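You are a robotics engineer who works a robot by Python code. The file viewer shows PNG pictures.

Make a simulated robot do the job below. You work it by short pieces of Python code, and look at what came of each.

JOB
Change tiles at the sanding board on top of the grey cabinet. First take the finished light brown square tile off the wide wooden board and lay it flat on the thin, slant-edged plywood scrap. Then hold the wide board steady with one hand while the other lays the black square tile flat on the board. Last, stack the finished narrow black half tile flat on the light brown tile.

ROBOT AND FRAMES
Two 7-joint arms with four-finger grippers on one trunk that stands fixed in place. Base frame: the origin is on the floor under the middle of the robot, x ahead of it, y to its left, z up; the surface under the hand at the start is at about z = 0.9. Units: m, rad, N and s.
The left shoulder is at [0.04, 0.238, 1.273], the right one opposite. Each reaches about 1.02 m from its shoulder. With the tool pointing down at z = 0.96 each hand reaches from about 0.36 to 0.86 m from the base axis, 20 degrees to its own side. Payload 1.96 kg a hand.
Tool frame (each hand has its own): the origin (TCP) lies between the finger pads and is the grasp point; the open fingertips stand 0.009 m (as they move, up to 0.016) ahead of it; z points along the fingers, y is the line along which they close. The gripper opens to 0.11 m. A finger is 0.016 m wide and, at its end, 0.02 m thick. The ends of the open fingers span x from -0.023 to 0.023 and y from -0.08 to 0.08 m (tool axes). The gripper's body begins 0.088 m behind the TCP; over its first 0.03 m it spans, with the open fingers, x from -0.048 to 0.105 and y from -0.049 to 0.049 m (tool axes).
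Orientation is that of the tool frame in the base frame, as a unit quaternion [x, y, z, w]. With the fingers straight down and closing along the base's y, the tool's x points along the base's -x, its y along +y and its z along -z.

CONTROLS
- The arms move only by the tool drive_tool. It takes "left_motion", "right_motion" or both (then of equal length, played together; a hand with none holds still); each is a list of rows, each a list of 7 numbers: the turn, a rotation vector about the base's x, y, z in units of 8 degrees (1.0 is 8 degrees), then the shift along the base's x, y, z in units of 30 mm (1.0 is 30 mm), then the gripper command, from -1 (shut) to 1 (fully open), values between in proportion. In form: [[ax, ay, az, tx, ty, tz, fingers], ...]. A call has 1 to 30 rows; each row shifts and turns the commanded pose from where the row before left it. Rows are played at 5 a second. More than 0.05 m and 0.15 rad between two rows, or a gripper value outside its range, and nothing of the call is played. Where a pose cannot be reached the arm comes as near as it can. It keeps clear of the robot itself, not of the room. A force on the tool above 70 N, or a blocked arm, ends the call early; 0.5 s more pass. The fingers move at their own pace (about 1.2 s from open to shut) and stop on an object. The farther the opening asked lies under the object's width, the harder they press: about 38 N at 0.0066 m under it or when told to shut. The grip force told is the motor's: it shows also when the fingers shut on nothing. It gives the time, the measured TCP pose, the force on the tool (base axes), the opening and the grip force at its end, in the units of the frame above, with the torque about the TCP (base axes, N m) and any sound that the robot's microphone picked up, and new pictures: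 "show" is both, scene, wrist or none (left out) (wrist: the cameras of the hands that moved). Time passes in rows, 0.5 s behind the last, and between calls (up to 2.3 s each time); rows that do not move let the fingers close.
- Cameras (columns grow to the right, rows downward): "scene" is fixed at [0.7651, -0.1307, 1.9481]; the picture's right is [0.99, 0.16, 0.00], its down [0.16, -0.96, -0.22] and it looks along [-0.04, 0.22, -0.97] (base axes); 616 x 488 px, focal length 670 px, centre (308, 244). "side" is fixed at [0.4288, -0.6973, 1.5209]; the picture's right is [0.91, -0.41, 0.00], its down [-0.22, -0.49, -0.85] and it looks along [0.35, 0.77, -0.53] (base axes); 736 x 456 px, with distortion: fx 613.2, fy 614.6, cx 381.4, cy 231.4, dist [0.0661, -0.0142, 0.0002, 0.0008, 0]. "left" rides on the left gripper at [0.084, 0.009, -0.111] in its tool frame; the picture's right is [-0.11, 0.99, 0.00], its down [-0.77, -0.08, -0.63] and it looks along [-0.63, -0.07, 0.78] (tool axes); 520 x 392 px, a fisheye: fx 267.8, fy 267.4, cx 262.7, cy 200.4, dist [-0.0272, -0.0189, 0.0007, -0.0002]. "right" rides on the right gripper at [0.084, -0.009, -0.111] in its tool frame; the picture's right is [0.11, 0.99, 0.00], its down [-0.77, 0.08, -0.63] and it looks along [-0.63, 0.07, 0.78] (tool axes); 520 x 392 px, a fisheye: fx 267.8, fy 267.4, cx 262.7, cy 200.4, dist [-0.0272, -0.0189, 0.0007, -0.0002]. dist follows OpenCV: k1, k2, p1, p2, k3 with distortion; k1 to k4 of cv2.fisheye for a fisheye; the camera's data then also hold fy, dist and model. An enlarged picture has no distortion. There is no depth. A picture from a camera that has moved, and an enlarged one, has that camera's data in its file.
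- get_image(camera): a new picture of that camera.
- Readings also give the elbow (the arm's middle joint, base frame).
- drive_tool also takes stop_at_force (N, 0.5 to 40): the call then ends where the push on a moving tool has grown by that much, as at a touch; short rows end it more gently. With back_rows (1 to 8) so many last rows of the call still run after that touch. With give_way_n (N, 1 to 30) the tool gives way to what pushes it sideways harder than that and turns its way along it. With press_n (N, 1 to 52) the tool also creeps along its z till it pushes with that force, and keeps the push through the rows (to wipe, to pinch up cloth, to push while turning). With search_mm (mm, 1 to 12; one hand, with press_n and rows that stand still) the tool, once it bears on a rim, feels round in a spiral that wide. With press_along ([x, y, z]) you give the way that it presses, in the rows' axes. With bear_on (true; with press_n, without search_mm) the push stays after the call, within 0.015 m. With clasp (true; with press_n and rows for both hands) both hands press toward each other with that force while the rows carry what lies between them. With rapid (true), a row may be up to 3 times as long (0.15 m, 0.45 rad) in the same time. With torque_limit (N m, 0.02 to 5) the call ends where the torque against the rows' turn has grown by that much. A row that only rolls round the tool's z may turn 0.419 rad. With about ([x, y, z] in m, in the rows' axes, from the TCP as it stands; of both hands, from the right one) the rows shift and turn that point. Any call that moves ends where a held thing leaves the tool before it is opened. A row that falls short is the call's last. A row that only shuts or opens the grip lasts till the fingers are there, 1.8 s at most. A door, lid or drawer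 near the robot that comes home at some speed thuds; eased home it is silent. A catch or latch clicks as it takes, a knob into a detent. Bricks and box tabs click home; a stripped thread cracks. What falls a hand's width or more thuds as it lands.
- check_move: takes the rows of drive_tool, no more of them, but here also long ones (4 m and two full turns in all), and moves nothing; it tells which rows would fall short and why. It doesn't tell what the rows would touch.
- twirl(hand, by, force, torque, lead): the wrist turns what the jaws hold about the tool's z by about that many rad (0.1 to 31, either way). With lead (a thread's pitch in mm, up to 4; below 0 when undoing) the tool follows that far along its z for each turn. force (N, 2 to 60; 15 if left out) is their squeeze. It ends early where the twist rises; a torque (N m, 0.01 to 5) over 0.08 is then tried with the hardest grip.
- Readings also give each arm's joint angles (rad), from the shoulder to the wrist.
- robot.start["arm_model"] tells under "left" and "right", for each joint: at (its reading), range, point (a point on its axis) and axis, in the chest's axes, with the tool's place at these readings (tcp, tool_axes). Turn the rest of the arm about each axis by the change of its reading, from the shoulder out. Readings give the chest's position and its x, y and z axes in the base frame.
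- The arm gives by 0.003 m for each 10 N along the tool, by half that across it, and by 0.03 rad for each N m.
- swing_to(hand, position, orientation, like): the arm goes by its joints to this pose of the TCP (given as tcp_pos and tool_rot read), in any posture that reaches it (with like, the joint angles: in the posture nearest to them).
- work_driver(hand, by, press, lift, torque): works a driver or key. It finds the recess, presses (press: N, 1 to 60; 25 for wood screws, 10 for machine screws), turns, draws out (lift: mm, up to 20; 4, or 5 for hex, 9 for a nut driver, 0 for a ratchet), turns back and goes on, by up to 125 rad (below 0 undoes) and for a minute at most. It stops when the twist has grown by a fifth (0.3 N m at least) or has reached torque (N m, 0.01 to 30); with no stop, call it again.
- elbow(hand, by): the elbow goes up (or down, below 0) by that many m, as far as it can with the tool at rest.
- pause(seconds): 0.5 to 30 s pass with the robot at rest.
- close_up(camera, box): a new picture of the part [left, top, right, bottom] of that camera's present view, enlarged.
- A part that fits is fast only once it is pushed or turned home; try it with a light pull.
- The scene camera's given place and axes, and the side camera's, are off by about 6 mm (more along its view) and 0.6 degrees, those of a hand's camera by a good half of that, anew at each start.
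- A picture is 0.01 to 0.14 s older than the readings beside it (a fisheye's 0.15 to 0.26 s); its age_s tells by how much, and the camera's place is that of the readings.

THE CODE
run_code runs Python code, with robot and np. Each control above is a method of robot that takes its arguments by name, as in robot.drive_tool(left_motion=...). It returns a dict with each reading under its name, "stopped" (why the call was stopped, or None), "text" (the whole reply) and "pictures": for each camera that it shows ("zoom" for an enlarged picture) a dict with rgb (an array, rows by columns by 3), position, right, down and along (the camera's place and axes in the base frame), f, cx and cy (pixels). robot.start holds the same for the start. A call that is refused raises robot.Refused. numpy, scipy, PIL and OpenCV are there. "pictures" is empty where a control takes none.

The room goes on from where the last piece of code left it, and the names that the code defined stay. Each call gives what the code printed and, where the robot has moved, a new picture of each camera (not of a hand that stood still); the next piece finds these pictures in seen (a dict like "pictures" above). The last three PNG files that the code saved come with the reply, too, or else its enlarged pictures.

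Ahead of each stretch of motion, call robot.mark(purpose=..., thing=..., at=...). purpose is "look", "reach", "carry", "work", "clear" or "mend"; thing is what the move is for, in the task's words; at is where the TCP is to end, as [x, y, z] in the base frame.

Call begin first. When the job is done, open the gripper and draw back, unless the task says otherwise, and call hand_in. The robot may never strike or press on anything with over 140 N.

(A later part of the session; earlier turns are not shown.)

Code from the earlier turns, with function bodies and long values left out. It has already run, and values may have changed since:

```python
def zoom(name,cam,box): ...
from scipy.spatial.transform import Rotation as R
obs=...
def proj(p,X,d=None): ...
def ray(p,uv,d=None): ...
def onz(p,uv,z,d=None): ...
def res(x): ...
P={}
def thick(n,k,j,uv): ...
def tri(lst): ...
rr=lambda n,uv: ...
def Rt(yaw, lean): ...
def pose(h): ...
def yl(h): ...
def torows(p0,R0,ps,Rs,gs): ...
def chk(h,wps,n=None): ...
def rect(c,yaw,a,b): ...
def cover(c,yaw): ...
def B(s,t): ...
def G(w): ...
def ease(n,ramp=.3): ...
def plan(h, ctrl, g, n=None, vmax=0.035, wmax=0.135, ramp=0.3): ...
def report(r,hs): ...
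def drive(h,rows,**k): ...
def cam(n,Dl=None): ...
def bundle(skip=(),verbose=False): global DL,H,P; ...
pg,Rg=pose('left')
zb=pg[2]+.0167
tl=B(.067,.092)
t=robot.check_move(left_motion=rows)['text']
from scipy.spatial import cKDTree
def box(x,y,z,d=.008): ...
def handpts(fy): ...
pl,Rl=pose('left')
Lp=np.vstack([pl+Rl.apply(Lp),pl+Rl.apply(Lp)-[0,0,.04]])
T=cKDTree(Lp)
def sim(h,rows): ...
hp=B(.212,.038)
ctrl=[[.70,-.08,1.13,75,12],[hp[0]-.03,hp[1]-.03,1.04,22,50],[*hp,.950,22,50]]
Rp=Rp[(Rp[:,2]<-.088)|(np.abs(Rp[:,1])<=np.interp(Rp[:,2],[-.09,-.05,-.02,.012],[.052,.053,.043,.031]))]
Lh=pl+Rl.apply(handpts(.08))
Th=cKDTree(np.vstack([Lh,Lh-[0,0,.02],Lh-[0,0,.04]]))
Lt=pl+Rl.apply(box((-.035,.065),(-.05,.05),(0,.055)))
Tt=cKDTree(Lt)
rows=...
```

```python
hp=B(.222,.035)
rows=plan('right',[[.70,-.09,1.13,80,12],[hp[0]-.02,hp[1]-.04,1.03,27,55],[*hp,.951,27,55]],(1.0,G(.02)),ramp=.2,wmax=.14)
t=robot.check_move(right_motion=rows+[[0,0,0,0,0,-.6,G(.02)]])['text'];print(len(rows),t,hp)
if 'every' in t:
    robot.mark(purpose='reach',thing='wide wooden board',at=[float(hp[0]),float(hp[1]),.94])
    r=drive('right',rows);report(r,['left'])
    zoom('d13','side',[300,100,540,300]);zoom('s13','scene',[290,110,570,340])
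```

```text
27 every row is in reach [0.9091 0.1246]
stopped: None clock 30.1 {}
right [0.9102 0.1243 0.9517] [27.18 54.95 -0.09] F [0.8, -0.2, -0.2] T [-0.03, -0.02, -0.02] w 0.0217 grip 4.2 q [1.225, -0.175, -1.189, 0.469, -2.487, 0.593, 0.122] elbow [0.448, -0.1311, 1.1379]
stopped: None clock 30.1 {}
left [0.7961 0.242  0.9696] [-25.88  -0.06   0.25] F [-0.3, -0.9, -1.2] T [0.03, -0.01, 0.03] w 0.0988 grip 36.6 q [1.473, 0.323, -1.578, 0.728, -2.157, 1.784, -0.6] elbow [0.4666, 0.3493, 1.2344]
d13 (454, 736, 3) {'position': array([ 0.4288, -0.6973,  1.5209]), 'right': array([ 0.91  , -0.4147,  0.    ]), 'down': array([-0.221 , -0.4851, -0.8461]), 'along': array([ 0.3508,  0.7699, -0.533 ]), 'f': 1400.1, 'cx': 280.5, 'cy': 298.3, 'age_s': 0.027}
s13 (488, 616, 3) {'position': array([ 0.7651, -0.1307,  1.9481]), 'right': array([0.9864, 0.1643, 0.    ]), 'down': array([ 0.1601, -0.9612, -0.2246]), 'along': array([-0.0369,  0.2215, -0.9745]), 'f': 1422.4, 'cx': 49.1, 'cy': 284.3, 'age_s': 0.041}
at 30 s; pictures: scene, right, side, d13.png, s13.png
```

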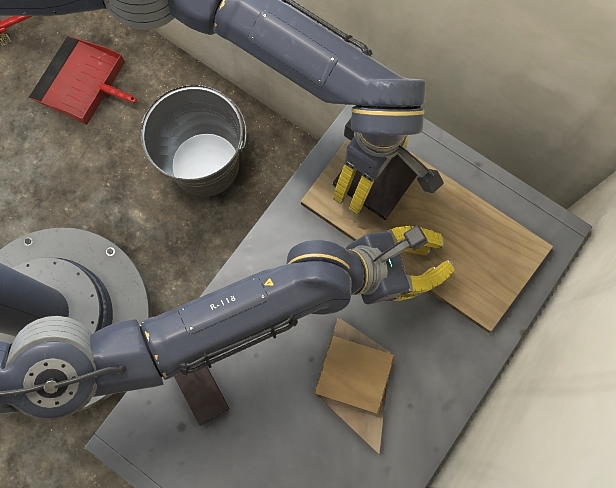

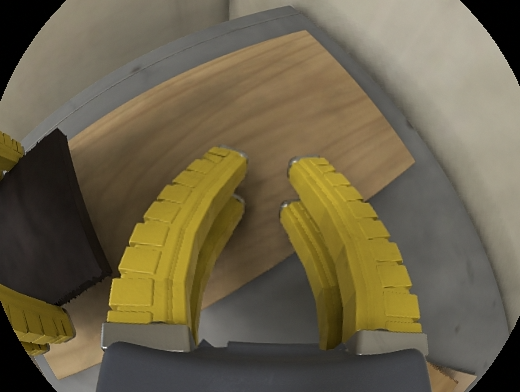

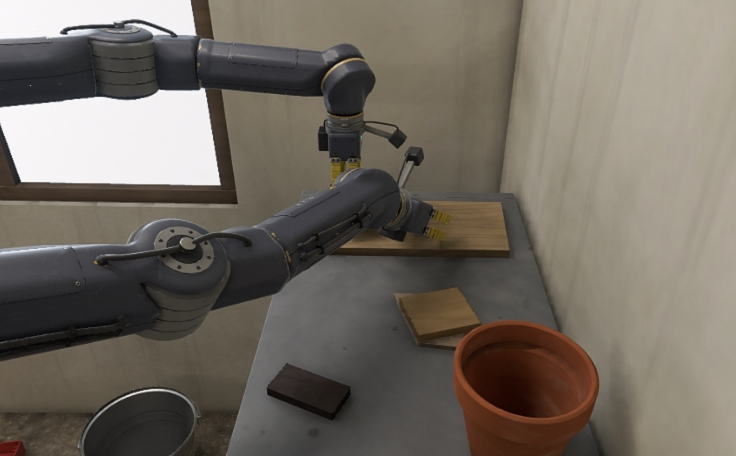

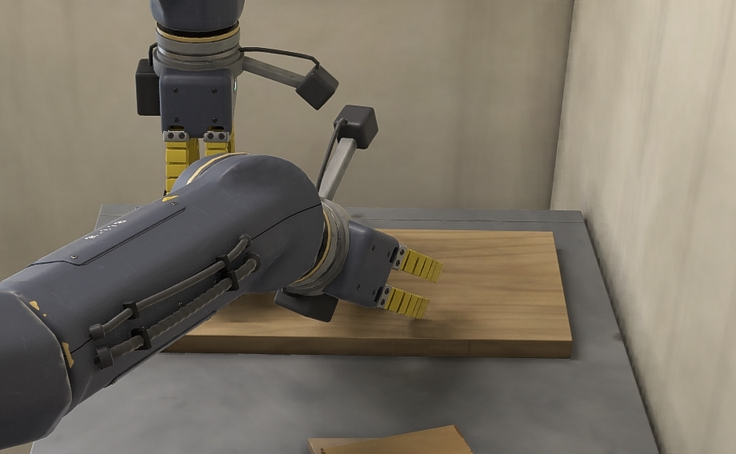

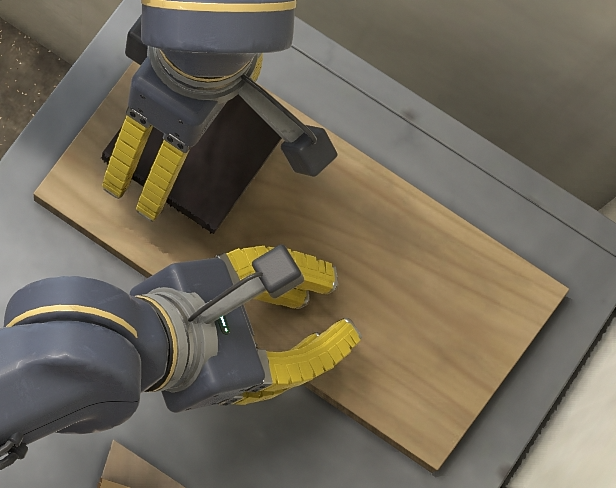

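```python
robot.mark(purpose='work',thing='wide wooden board',at=[float(hp[0]),float(hp[1]),.94])
r=drive('right',[[0,0,0,0,0,0,G(.02)]]*7,press_n=8,press_along=[0,0,-1],bear_on=True);print(r['text'])
zoom('d14','side',[380,180,500,270]);zoom('s14','scene',[290,110,570,340])
```

```text
stopped: None clock 31.6 {}
right [0.9106 0.1239 0.9443] [27.06 54.91 -0.15] F [-1.2, -0.7, 7.7] T [-0.03, 0.06, -0.04] w 0.0202 grip 6.4 q [1.22, -0.192, -1.178, 0.422, -2.459, 0.562, 0.091] elbow [0.4468, -0.1232, 1.1367]
clock: 31.6
left_tcp_pos: [0.7957, 0.242, 0.9699]
left_tool_rot: [0.975, -0.224, -0.001, 0.002]
left_contact_force: [0.3, 0.2, -1.9]
left_mean force: [-0.11, 0.0, -1.19]
left_torque: [0.01, -0.01, -0.03]
left_gripper_width: 0.0988
left_grasp_force: 36.9
left_joint angles: [1.473, 0.323, -1.578, 0.728, -2.157, 1.784, -0.6]
left_elbow: [0.4666, 0.3493, 1.2344]
right_tcp_pos: [0.9106, 0.1239, 0.9443]
right_tool_rot: [0.863, 0.207, 0.448, -0.109]
right_contact_force: [-1.2, -0.7, 7.7]
right_mean force: [-1.26, -0.83, 4.34]
right_still pressing with: 8
right_torque: [-0.03, 0.06, -0.04]
right_gripper_width: 0.0202
right_grasp_force: 6.4
right_joint angles: [1.22, -0.192, -1.178, 0.422, -2.459, 0.562, 0.091]
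right_elbow: [0.4468, -0.1232, 1.1367]
right joints allow a turn about the tool's z of: [3.142, -3.316]
chest position: [0.0011, -0.0002, 1.2721]
chest axes: [[1.0, 0.0, 0.0003], [0.0, 1.0, 0.0001], [-0.0003, -0.0001, 1.0]]
d14 (454, 736, 3) {'position': array([ 0.4288, -0.6973,  1.5209]), 'right': array([ 0.91  , -0.4147,  0.    ]), 'down': array([-0.221 , -0.4851, -0.8461]), 'along': array([ 0.3508,  0.7699, -0.533 ]), 'f': 3105.0, 'cx': 72.0, 'cy': 259.3, 'age_s': 0.041}
s14 (488, 616, 3) {'position': array([ 0.7651, -0.1307,  1.9481]), 'right': array([0.9864, 0.1643, 0.    ]), 'down': array([ 0.1601, -0.9612, -0.2246]), 'along': array([-0.0369,  0.2215, -0.9745]), 'f': 1422.4, 'cx': 49.1, 'cy': 284.3, 'age_s': 0.021}
at 32 s; pictures: scene, right, side, d14.png, s14.png
```

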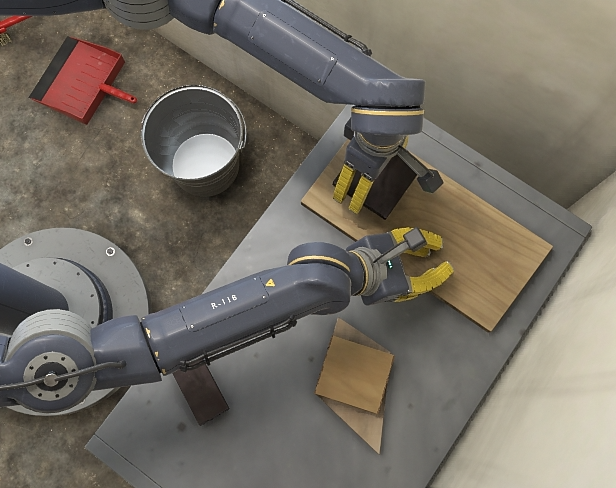

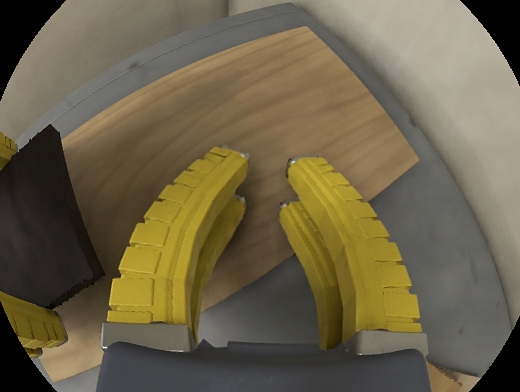

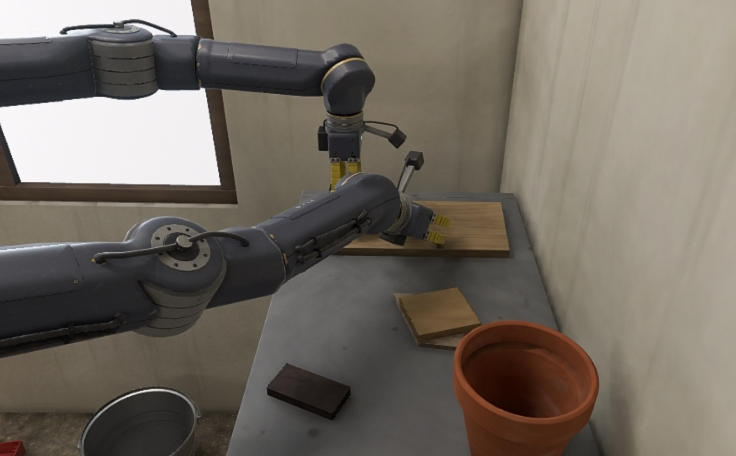

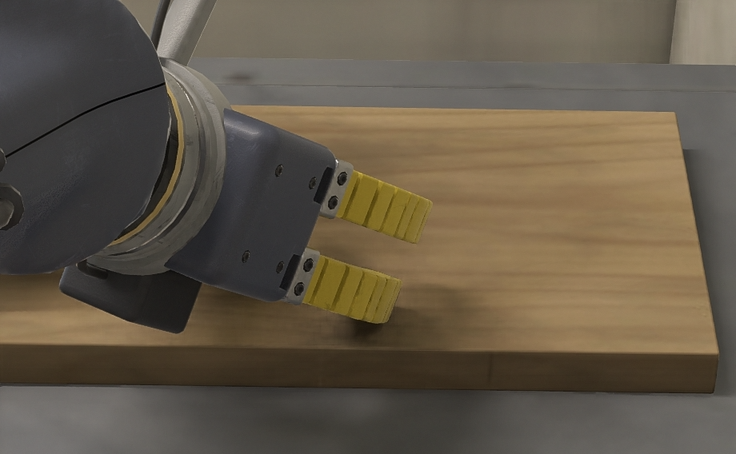

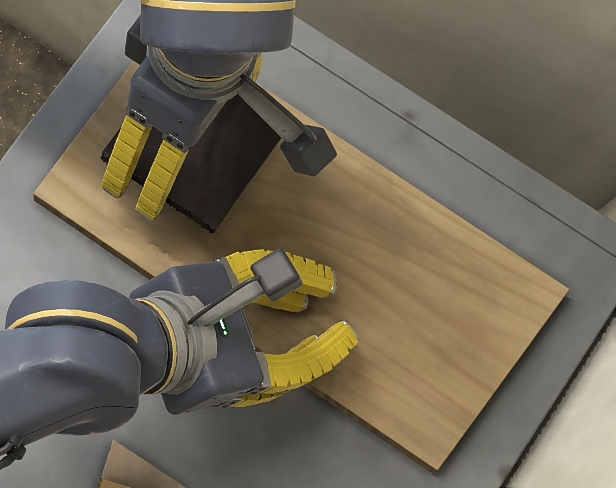

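```python
rows=[[0,0,0,0,0,-d/.03,G(.085)] for d in [.004]+[.005]*6+[.003,.002,.0015,.001,.001,.001]]
print(robot.check_move(left_motion=rows)['text'])
robot.mark(purpose='carry',thing='black square tile',at=[float(tl[0]),float(tl[1]),float(zb)])
r=drive('left',rows,stop_at_force=3.5);report(r,['right']);print(zb,r.get('right_still pressing with'))
zoom('r15','right',[0,120,160,380]);zoom('s15','scene',[290,110,570,340]);zoom('l15','left',[110,20,430,340])
```

```text
every row is in reach
stopped: stopped in row 12 (left hand): the force on the tool changed by as much as was asked; the commanded pose now lies on the row's line, as far along as the tool got clock 34.5 {}
left [0.7942 0.2422 0.9306] [-26.01  -0.09   0.14] F [0.7, -0.2, -0.3] T [0.03, -0.03, 0.01] w 0.0988 grip 36.4 q [1.421, 0.302, -1.571, 0.681, -2.152, 1.723, -0.597] elbow [0.4713, 0.3385, 1.2075]
stopped: stopped in row 12 (left hand): the force on the tool changed by as much as was asked; the commanded pose now lies on the row's line, as far along as the tool got clock 34.5 {}
right [0.9106 0.1239 0.9443] [27.06 54.91 -0.15] F [-2.1, -1.9, 8.5] T [-0.05, 0.07, -0.01] w 0.0202 grip 5.6 q [1.22, -0.192, -1.178, 0.422, -2.459, 0.562, 0.091] elbow [0.4468, -0.1232, 1.1367]
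0.9296000000000001 8
r15 (520, 520, 3) {'position': array([0.8702, 0.1121, 1.0768]), 'right': array([ 0.5081, -0.8572,  0.0846]), 'down': array([-0.8159, -0.5104, -0.2717]), 'along': array([ 0.276 ,  0.069 , -0.9587]), 'f': 192.2, 'cx': 412.0, 'cy': 107.6, 'age_s': 0.215}
s15 (488, 616, 3) {'position': array([ 0.7651, -0.1307,  1.9481]), 'right': array([0.9864, 0.1643, 0.    ]), 'down': array([ 0.1601, -0.9612, -0.2246]), 'along': array([-0.0369,  0.2215, -0.9745]), 'f': 1422.4, 'cx': 49.1, 'cy': 284.3, 'age_s': 0.042}
l15 (520, 520, 3) {'position': array([0.8666, 0.1971, 1.0418]), 'right': array([-0.5287, -0.8489,  0.002 ]), 'down': array([-0.6582,  0.4115,  0.6304]), 'along': array([-0.536 ,  0.332 , -0.7762]), 'f': 287.7, 'cx': 241.7, 'cy': 307.6, 'age_s': 0.189}
at 34 s; pictures: scene, left, side, r15.png, s15.png, l15.png
```

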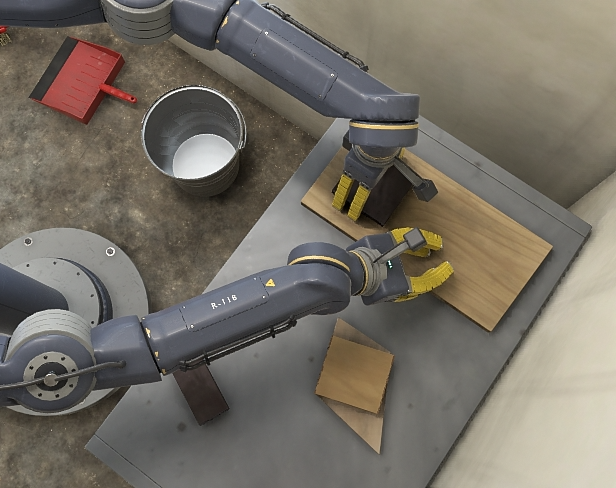

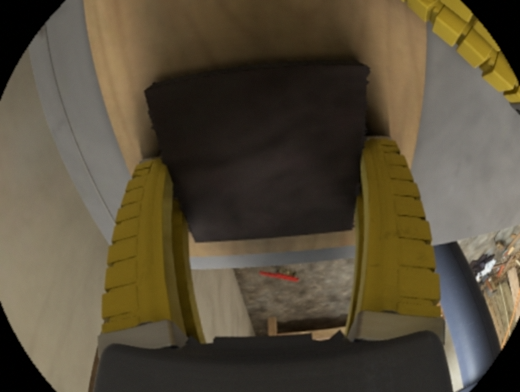

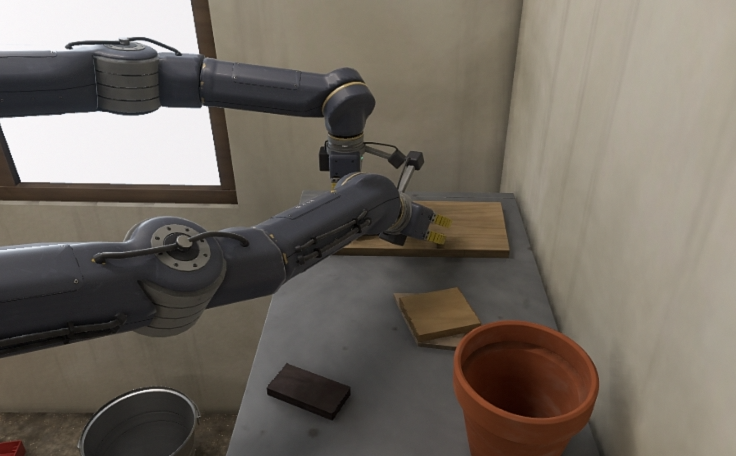

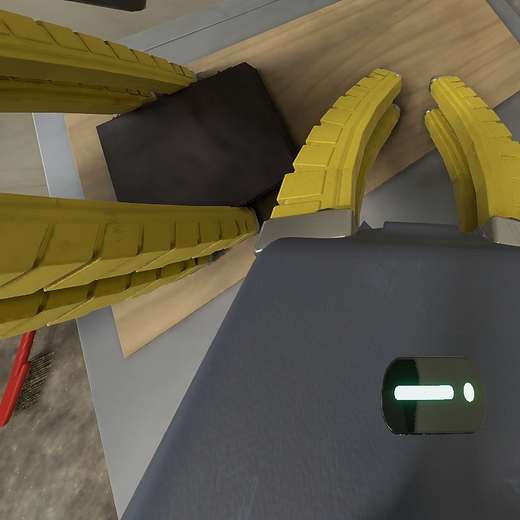

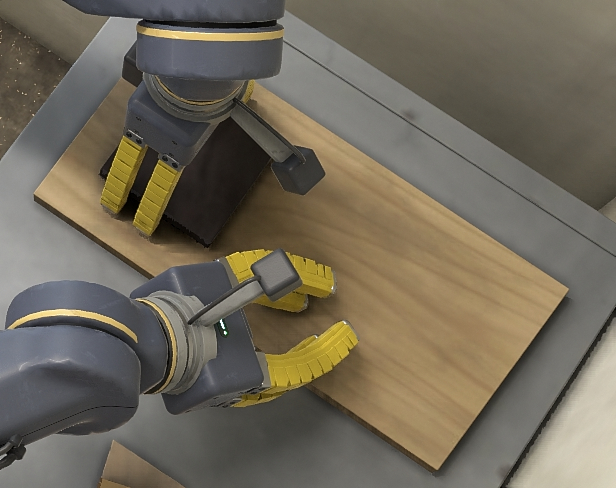

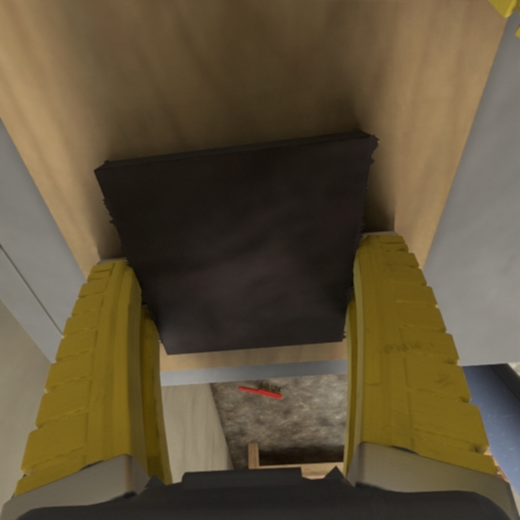

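```python
p0,_=pose('left')
rows=[[0,0,0,0,0,0,1.0]]+plan('left',[[p0[0],p0[1],1.01,334,0],[p0[0]-.04,p0[1]+.02,1.045,334,0],[.68,.30,1.06,334,0]],1.0,vmax=.034,ramp=.45)
t=robot.check_move(left_motion=rows)['text'];print(len(rows),t)
print(p0+np.cumsum(np.array(rows)[:,3:6],0)*.03)
if 'every' in t:
    robot.mark(purpose='clear',thing='black square tile',at=[.68,.30,1.06])
    r=drive('left',rows);report(r,['right'])
    zoom('s16','scene',[290,110,570,340]);zoom('d16','side',[250,350,370,430]);zoom('d16b','side',[380,270,510,360])
```

```text
10 every row is in reach
[[0.7942 0.2422 0.9306]
 [0.7941 0.2422 0.937 ]
 [0.7928 0.2429 0.9552]
 [0.7869 0.2458 0.9818]
 [0.7727 0.253  1.01  ]
 [0.7506 0.2642 1.0321]
 [0.7247 0.2773 1.0466]
 [0.7014 0.2891 1.0548]
 [0.6856 0.2972 1.0588]
 [0.68   0.3    1.06  ]]
stopped: None clock 37.8 {}
left [0.6811 0.3012 1.0591] [-26.02   0.     0.  ] F [-1.6, -0.1, -0.5] T [-0.03, 0.03, 0.02] w 0.11 grip 0.1 q [1.609, 0.703, -1.599, 1.414, -2.157, 1.913, -0.358] elbow [0.3995, 0.5016, 1.2856]
stopped: None clock 37.8 {}
right [0.9106 0.1239 0.9443] [27.15 55.14 -0.04] F [-2.5, -1.9, 8.6] T [-0.09, 0.07, 0.0] w 0.0202 grip 6.4 q [1.22, -0.192, -1.178, 0.421, -2.459, 0.562, 0.091] elbow [0.4468, -0.1232, 1.1367]
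s16 (488, 616, 3) {'position': array([ 0.7651, -0.1307,  1.9481]), 'right': array([0.9864, 0.1643, 0.    ]), 'down': array([ 0.1601, -0.9612, -0.2246]), 'along': array([-0.0369,  0.2215, -0.9745]), 'f': 1422.4, 'cx': 49.1, 'cy': 284.3, 'age_s': 0.035}
d16 (454, 736, 3) {'position': array([ 0.4288, -0.6973,  1.5209]), 'right': array([ 0.91  , -0.4147,  0.    ]), 'down': array([-0.221 , -0.4851, -0.8461]), 'along': array([ 0.3508,  0.7699, -0.533 ]), 'f': 3521.9, 'cx': 776.1, 'cy': -676.1, 'age_s': 0.021}
d16b (454, 736, 3) {'position': array([ 0.4288, -0.6973,  1.5209]), 'right': array([ 0.91  , -0.4147,  0.    ]), 'down': array([-0.221 , -0.4851, -0.8461]), 'along': array([ 0.3508,  0.7699, -0.533 ]), 'f': 3113.4, 'cx': 46.1, 'cy': -195.1, 'age_s': 0.021}
at 38 s; pictures: scene, left, side, s16.png, d16.png, d16b.png
```

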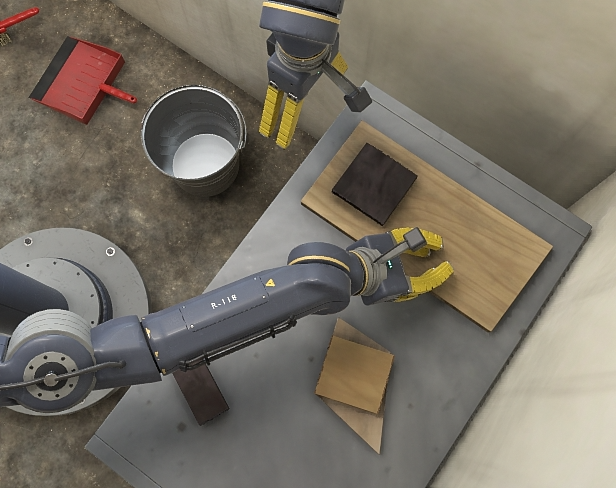

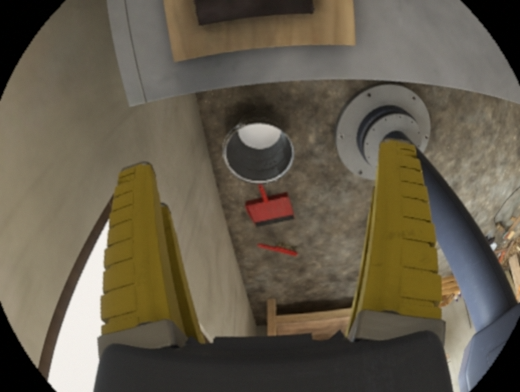

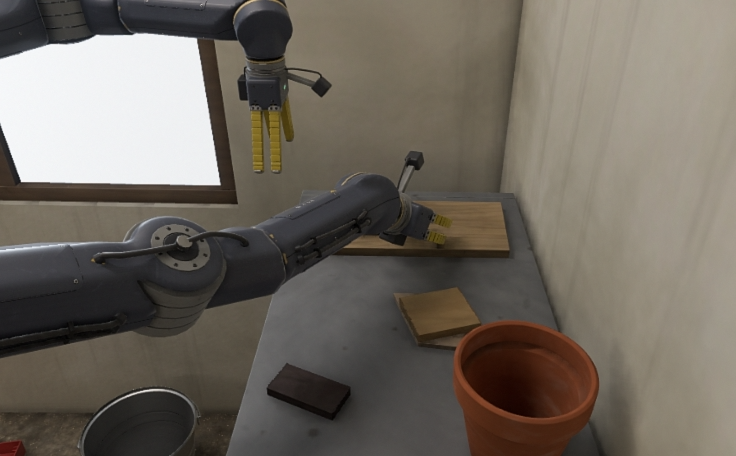

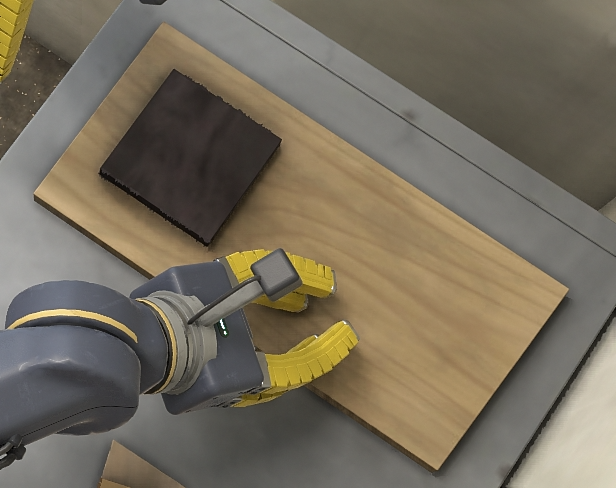

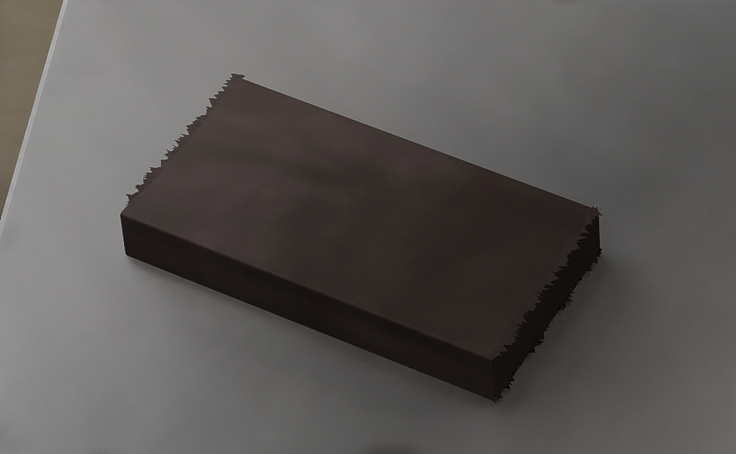

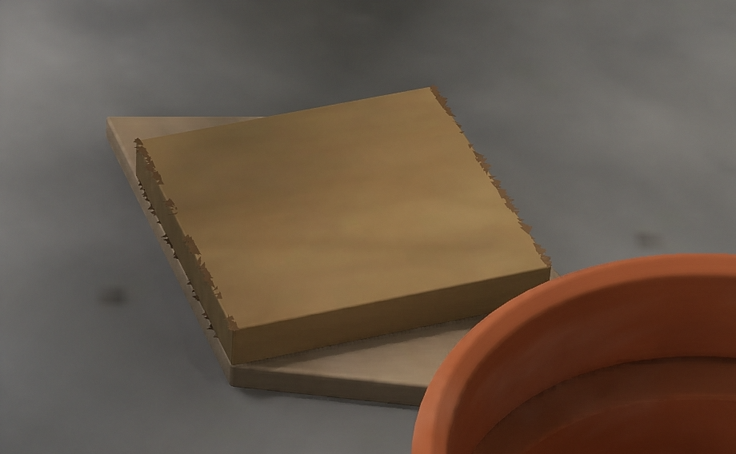

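```python
obs['br3']={'s9':[(237,81),(433,142),(380,326),(183,263)],'d16b':[(137,142),(436,87),(550,267),(231,331)]}
bundle()
cs=P['br3'].mean(0);ch=P['hf'].mean(0);LH=8
p0,_=pose('right')
rows=plan('right',[[p0[0]-.015,p0[1]-.01,1.05,26,53],[ch[0]+.05,ch[1]+.04,1.05,-45,10],[*ch,.957,-51,LH]],(G(.02),G(.076)),vmax=.04,wmax=.135,ramp=.33)
rows[0][6]=rows[1][6]=G(.02)
pe,Re=sim('right',rows)[-1]
more=torows(pe,Re,[[*ch,.915],[*ch,.97],[*cs,.975],[*cs,.93]],[Rt(-51,LH)]*2+[Rt(-8,LH)]*2,[0]*4)
t=robot.check_move(right_motion=rows+more)['text'];print(len(rows),t)
for p,Q in sim('right',rows): print(p,'%.3f'%(p+Q.apply(Rp))[:,2].min())
if 'every' in t:
    robot.mark(purpose='reach',thing='narrow black half tile',at=[float(ch[0]),float(ch[1]),.918])
    r=drive('right',rows)
    zoom('r17','right',[110,20,430,340]);zoom('d17','side',[240,320,390,430])
```

```text
[[-0.0086 -0.003  -0.0042  0.0151  0.003  -0.0023]
 [ 0.0026 -0.0002  0.0016  0.0042  0.0045 -0.0027]
 [-0.003   0.0002 -0.0006 -0.002  -0.0006 -0.0003]
 [-0.0022 -0.0044 -0.0032  0.0021  0.0012 -0.0023]] 52.9536558935746 2.516429447286845 [ 0.0149  0.0041  0.0456 -0.0958  0.0448 -0.1078]
br z 0.9294 c [0.8248 0.2239] sd [0.0006 0.0007] 0.0015 len [0.0985 0.0902 0.0982 0.0906] ang [ -26.2 -116.2  154.    64.1]
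bd z 0.9146 c [0.8972 0.189 ] sd [0.0007 0.0007] 0.0015 len [0.3708 0.1729 0.3616 0.1746] ang [ -26.  -119.   154.3   64. ]
bk z 0.9110 c [0.6704 0.1159] sd [0.0004 0.0005] 0.0015 len [0.0991 0.0996 0.0992 0.0999] ang [ -6.9 -96.4 173.2  83.6]
hf z 0.9105 c [ 0.5904 -0.1253] sd [0.0005 0.0007] 0.0016 len [0.0494 0.0998 0.0492 0.0997] ang [  39.6  -51.  -140.6  129.1]
sc z 0.9056 c [ 0.8243 -0.0716] sd [0.0006 0.0007] 0.0016 len [0.0967 0.1528 0.131  0.1214] ang [-24.  -88.7 146.7  81.7]
br2 z 0.9297 c [0.8586 0.1835] sd [0.0006 0.0006] 0.0014 len [0.0986 0.0906 0.0987 0.0917] ang [ -26.2 -115.8  154.4   64.1]
br3 z 0.9198 c [ 0.8213 -0.0667] sd [0.0006 0.0008] 0.0016 len [0.0998 0.0906 0.0991 0.0905] ang [ -7.9 -98.8 172.   81.6]
17 every row is in reach
[0.9096 0.1232 0.9497] 0.924
[0.9044 0.1193 0.9644] 0.939
[0.8908 0.1091 0.9831] 0.958
[0.8698 0.0929 0.9993] 0.974
[0.846  0.0746 1.0106] 0.986
[0.8211 0.0553 1.0181] 0.994
[0.7961 0.0358 1.0227] 0.999
[0.771  0.0163 1.0249] 1.002
[ 0.7457 -0.0034  1.025 ] 1.003
[ 0.7201 -0.0234  1.0231] 1.003
[ 0.6941 -0.0438  1.0189] 0.999
[ 0.6675 -0.0646  1.0119] 0.994
[ 0.6412 -0.0852  1.0014] 0.984
[ 0.6179 -0.1035  0.9875] 0.971
[ 0.6017 -0.1163  0.9729] 0.958
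[ 0.593  -0.1233  0.9614] 0.946
[ 0.5904 -0.1253  0.957 ] 0.942
stopped: None clock 41.5 {}
right [ 0.589  -0.1251  0.9524] [-51.18   8.15   0.04] F [-0.1, -0.1, 0.2] T [0.03, -0.01, 0.01] w 0.0742 grip 2.6 q [1.464, 0.489, -1.676, 1.765, -2.393, 1.843, 1.611] elbow [0.4444, -0.4179, 1.2269]
r17 (520, 520, 3) {'position': array([ 0.6381, -0.1711,  1.0736]), 'right': array([-0.7091, -0.7049,  0.0164]), 'down': array([-0.5994,  0.6149,  0.5125]), 'along': array([-0.3714,  0.3537, -0.8585]), 'f': 287.7, 'cx': 241.7, 'cy': 307.6, 'age_s': 0.224}
d17 (454, 736, 3) {'position': array([ 0.4288, -0.6973,  1.5209]), 'right': array([ 0.91  , -0.4147,  0.    ]), 'down': array([-0.221 , -0.4851, -0.8461]), 'along': array([ 0.3508,  0.7699, -0.533 ]), 'f': 2561.4, 'cx': 644.1, 'cy': -367.8, 'age_s': 0.037}
at 41 s; pictures: scene, right, side, r17.png, d17.png
```

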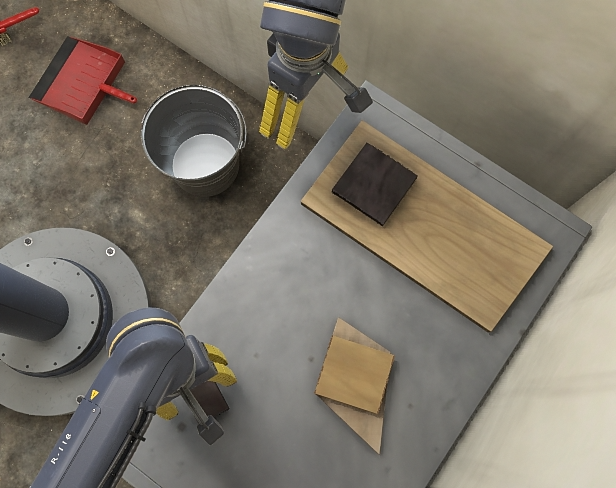

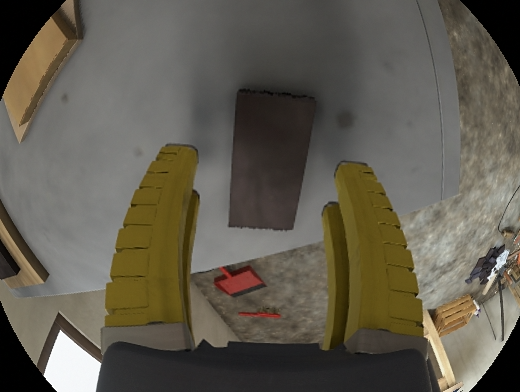

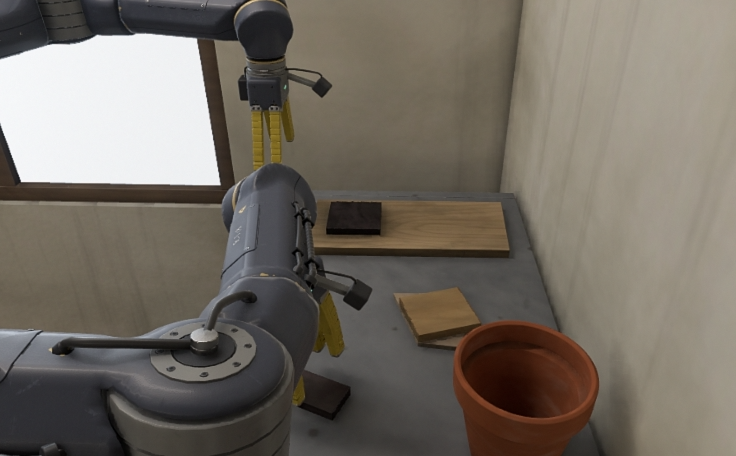

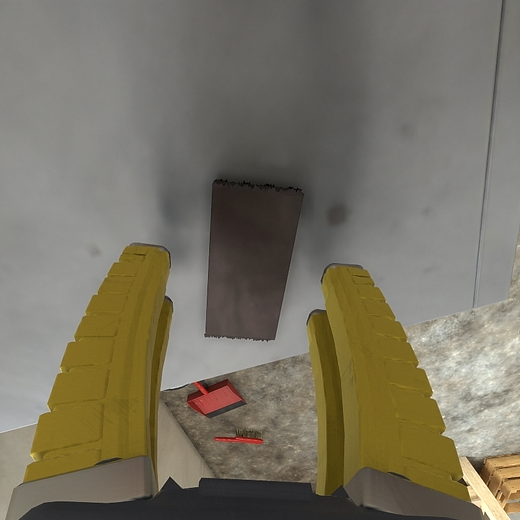

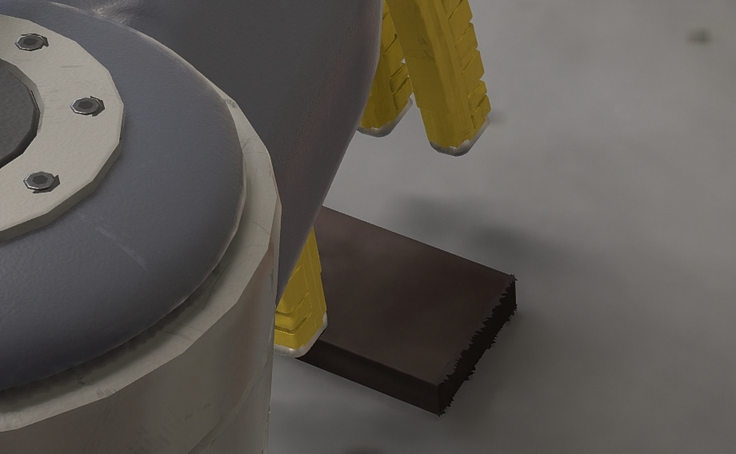

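```python
obs['hf']['r17']=[(275,340),(205,337),(213,183),(304,193)]
ch0=ch.copy();bundle();ch=P['hf'].mean(0)
if np.linalg.norm(ch-ch0)<.004:
    rows=plan('right',[[*ch,.94,-51,LH],[*ch,.9193,-51,LH]],G(.076),vmax=.010,ramp=.45);print(len(rows))
    robot.mark(purpose='reach',thing='narrow black half tile',at=[float(ch[0]),float(ch[1]),.9193])
    r=drive('right',rows)
    zoom('r18','right',[110,20,430,340]);zoom('d18','side',[250,350,370,430])
```

```text
[[-0.0064 -0.0022 -0.0053  0.0152  0.0007 -0.0012]
 [ 0.0029  0.0011 -0.0006  0.0041  0.0045 -0.0014]
 [-0.0024 -0.0005  0.0002 -0.0015 -0.0024  0.0004]
 [-0.0044 -0.0065 -0.0035  0.0008  0.0036 -0.0012]] 57.90443118677797 2.9456286924138997 [ 0.0149  0.0041  0.0455 -0.0946  0.0447 -0.1066]
br z 0.9280 c [0.825  0.2236] sd [0.0006 0.0007] 0.0013 len [0.0987 0.0904 0.0984 0.0907] ang [ -26.3 -116.2  153.9   64. ]
bd z 0.9131 c [0.8974 0.1885] sd [0.0007 0.0007] 0.0013 len [0.3714 0.1731 0.3623 0.1747] ang [ -26.1 -119.1  154.2   63.9]
bk z 0.9096 c [0.6702 0.1155] sd [0.0004 0.0005] 0.0013 len [0.0994 0.0999 0.0994 0.1001] ang [ -7.  -96.4 173.1  83.6]
hf z 0.9092 c [ 0.5897 -0.1263] sd [0.0004 0.0005] 0.0014 len [0.0496 0.1001 0.0493 0.0998] ang [  39.7  -51.1 -140.7  129.1]
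sc z 0.9039 c [ 0.8243 -0.0725] sd [0.0006 0.0006] 0.0014 len [0.0969 0.153  0.1312 0.1218] ang [-24.1 -88.7 146.7  81.6]
br2 z 0.9284 c [0.8587 0.183 ] sd [0.0006 0.0005] 0.0012 len [0.0988 0.0908 0.0989 0.0919] ang [ -26.3 -115.9  154.4   64. ]
br3 z 0.9182 c [ 0.8213 -0.0677] sd [0.0006 0.0007] 0.0014 len [0.1    0.0908 0.0993 0.0907] ang [ -8.  -98.9 172.   81.6]
('br2', 'l5', 1) [ 0.8587 -2.0319]
5
stopped: None clock 42.7 {}
right [ 0.5907 -0.1274  0.9186] [-50.76   7.69  -0.1 ] F [-0.6, -0.1, -0.5] T [0.01, 0.03, 0.04] w 0.0742 grip 2.3 q [1.41, 0.49, -1.682, 1.742, -2.417, 1.796, 1.611] elbow [0.4396, -0.4167, 1.2033]
r18 (520, 520, 3) {'position': array([ 0.6403, -0.1743,  1.0396]), 'right': array([-0.7025, -0.7115,  0.0127]), 'down': array([-0.6031,  0.6048,  0.5202]), 'along': array([-0.3777,  0.3577, -0.854 ]), 'f': 287.7, 'cx': 241.7, 'cy': 307.6, 'age_s': 0.205}
d18 (454, 736, 3) {'position': array([ 0.4288, -0.6973,  1.5209]), 'right': array([ 0.91  , -0.4147,  0.    ]), 'down': array([-0.221 , -0.4851, -0.8461]), 'along': array([ 0.3508,  0.7699, -0.533 ]), 'f': 3521.9, 'cx': 776.1, 'cy': -676.1, 'age_s': 0.018}
at 43 s; pictures: scene, right, side, r18.png, d18.png
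```

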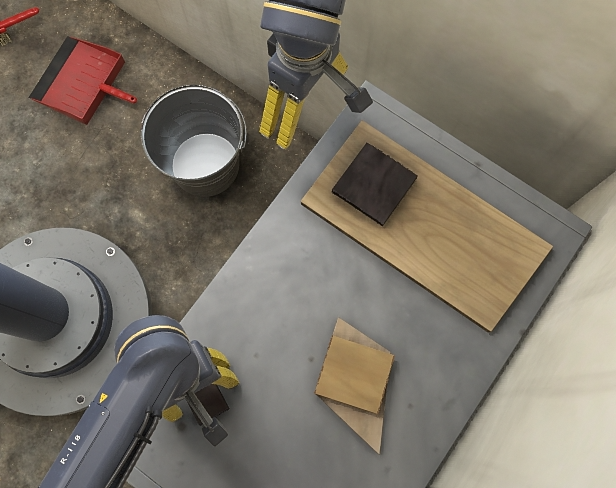

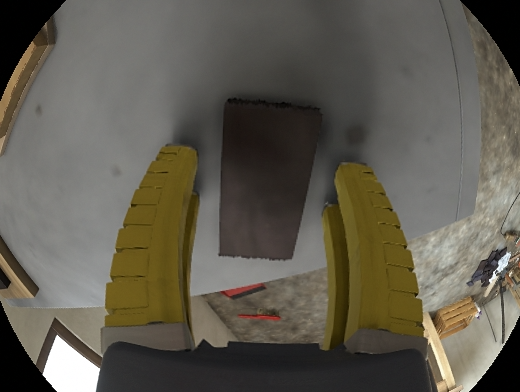

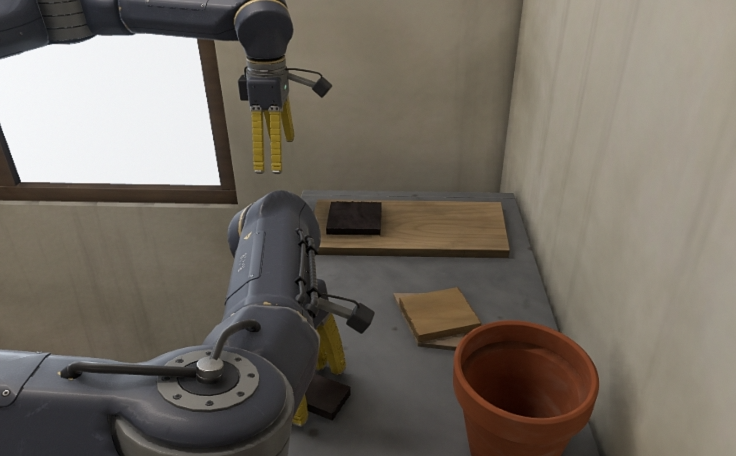

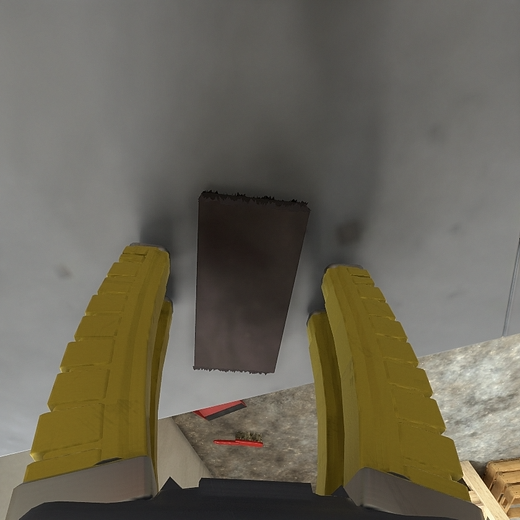

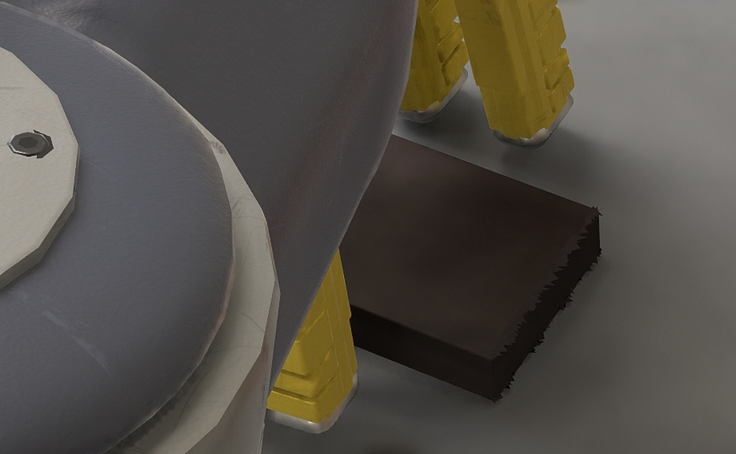

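```python
robot.mark(purpose='reach',thing='narrow black half tile',at=[float(ch[0]),float(ch[1]),.918])
r=drive('right',[[0,0,0,0,0,-.001/.03,G(.06)],[0,0,0,0,0,0,G(.046)],[0,0,0,0,0,0,G(.035)]])
zoom('r19','right',[110,20,430,340]);zoom('d19','side',[250,350,370,430])
```

```text
stopped: None clock 44.0 {}
right [ 0.5905 -0.1269  0.9188] [-50.81   7.85  -0.05] F [0.5, -0.6, 0.5] T [0.0, -0.04, 0.03] w 0.0462 grip 36.2 q [1.412, 0.489, -1.682, 1.742, -2.417, 1.796, 1.611] elbow [0.4396, -0.4167, 1.2033]
r19 (520, 520, 3) {'position': array([ 0.6401, -0.1738,  1.0398]), 'right': array([-0.7025, -0.7115,  0.0127]), 'down': array([-0.6033,  0.6049,  0.5198]), 'along': array([-0.3775,  0.3575, -0.8542]), 'f': 287.7, 'cx': 241.7, 'cy': 307.6, 'age_s': 0.203}
d19 (454, 736, 3) {'position': array([ 0.4288, -0.6973,  1.5209]), 'right': array([ 0.91  , -0.4147,  0.    ]), 'down': array([-0.221 , -0.4851, -0.8461]), 'along': array([ 0.3508,  0.7699, -0.533 ]), 'f': 3521.9, 'cx': 776.1, 'cy': -676.1, 'age_s': 0.015}
at 44 s; pictures: scene, right, side, r19.png, d19.png
```

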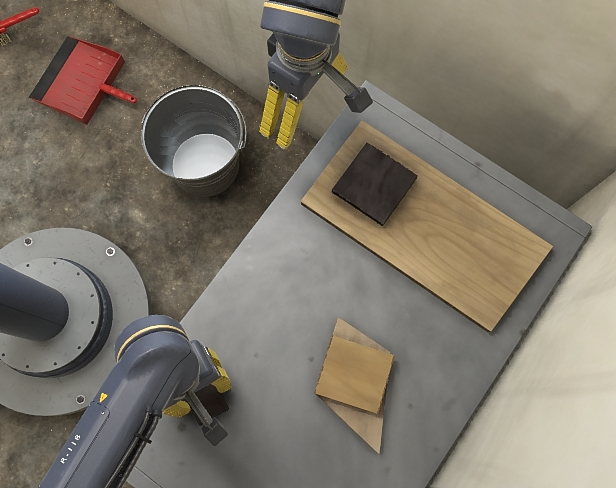

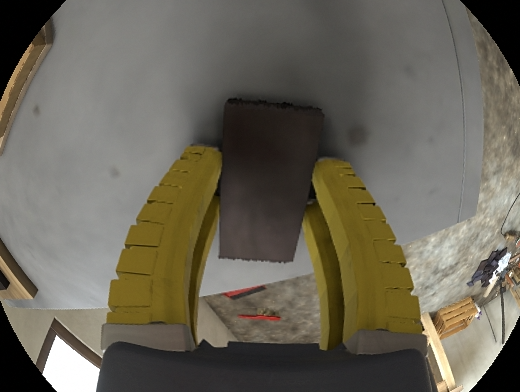

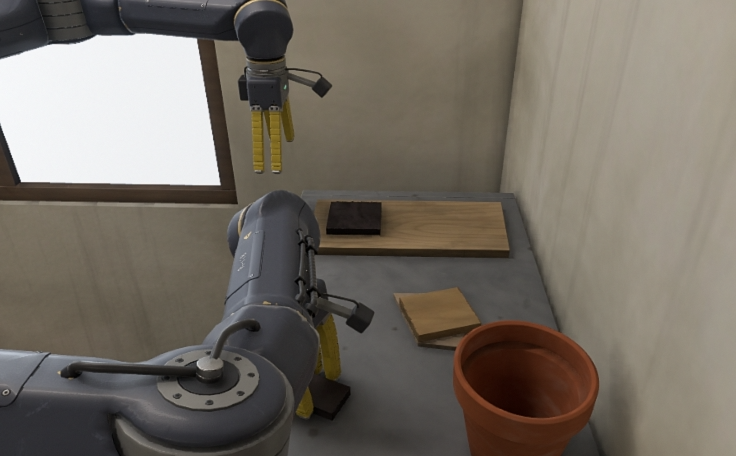

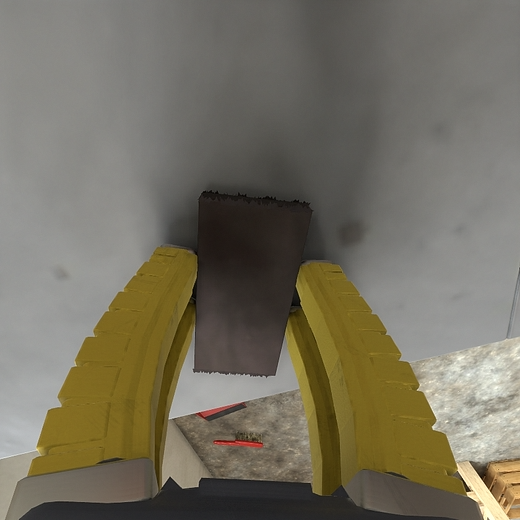

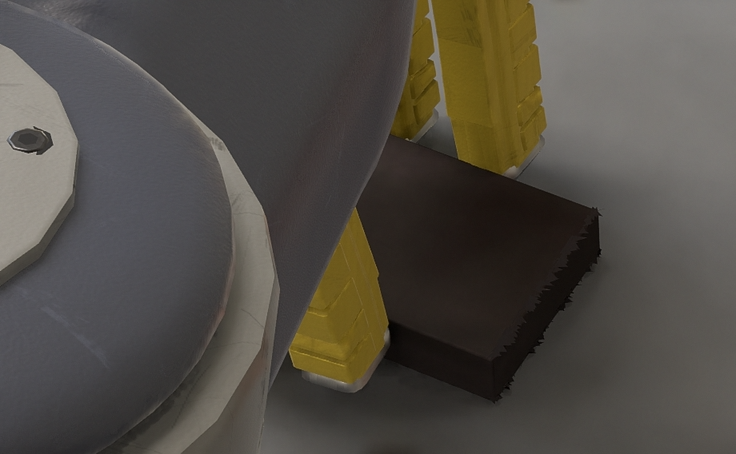

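```python
pg,Rg=pose('right');cs=P['br3'].mean(0);zh=pg[2]+H['br3']-(H['hf']-.013)
off=Rg.inv().apply(np.r_[ch,H['hf']]-pg);tg=cs-Rt(-8,7.85).apply(off)[:2];print(tg,zh)
rows=plan('right',[[pg[0],pg[1],1.0,-50,7.85],[.70,-.095,.995,-28,7.85],[tg[0]-.005,tg[1],1.0,-8,7.85],[*tg,zh+.010,-8,7.85]],G(.035),vmax=.028,ramp=.4)
t=robot.check_move(right_motion=rows+[[0,0,0,0,0,-.45,G(.035)]])['text'];print(len(rows),t)
print(pg+np.cumsum(np.array(rows)[:,3:6],0)*.03)
if 'every' in t:
    robot.mark(purpose='carry',thing='narrow black half tile',at=[float(tg[0]),float(tg[1]),float(zh)])
    r=drive('right',rows)
    zoom('r20','right',[110,20,430,340]);zoom('d20','side',[380,270,510,360]);zoom('s20','scene',[270,310,440,465])
```

```text
[ 0.8223 -0.0675] 0.9407480082001591
15 every row is in reach
[[ 0.5906 -0.1269  0.9224]
 [ 0.5919 -0.1265  0.9327]
 [ 0.5975 -0.1249  0.9481]
 [ 0.6112 -0.121   0.9641]
 [ 0.6323 -0.1152  0.9764]
 [ 0.6572 -0.1084  0.9841]
 [ 0.6832 -0.1015  0.9884]
 [ 0.7095 -0.0946  0.9902]
 [ 0.7359 -0.0879  0.9899]
 [ 0.7619 -0.0814  0.9873]
 [ 0.7857 -0.0756  0.9822]
 [ 0.8051 -0.071   0.9741]
 [ 0.8174 -0.0683  0.9635]
 [ 0.8217 -0.0676  0.9542]
 [ 0.8223 -0.0675  0.9507]]
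stopped: None clock 47.4 {}
right [ 0.8224 -0.0665  0.9508] [-7.83  7.83  0.15] F [0.4, -0.1, -1.1] T [0.0, -0.01, 0.01] w 0.0459 grip 35.7 q [1.471, -0.005, -1.696, 0.518, -2.063, 1.567, 0.218] elbow [0.4815, -0.2035, 1.2252]
r20 (520, 520, 3) {'position': array([ 0.8902, -0.0672,  1.0727]), 'right': array([-0.0331, -0.9993,  0.0171]), 'down': array([-0.8551,  0.0371,  0.5171]), 'along': array([-0.5174,  0.0025, -0.8558]), 'f': 287.7, 'cx': 241.7, 'cy': 307.6, 'age_s': 0.229}
d20 (454, 736, 3) {'position': array([ 0.4288, -0.6973,  1.5209]), 'right': array([ 0.91  , -0.4147,  0.    ]), 'down': array([-0.221 , -0.4851, -0.8461]), 'along': array([ 0.3508,  0.7699, -0.533 ]), 'f': 3113.4, 'cx': 46.1, 'cy': -195.1, 'age_s': 0.042}
s20 (488, 616, 3) {'position': array([ 0.7651, -0.1307,  1.9481]), 'right': array([0.9864, 0.1643, 0.    ]), 'down': array([ 0.1601, -0.9612, -0.2246]), 'along': array([-0.0369,  0.2215, -0.9745]), 'f': 2110.6, 'cx': 160.0, 'cy': -207.8, 'age_s': 0.022}
at 47 s; pictures: scene, right, side, r20.png, d20.png, s20.png
```

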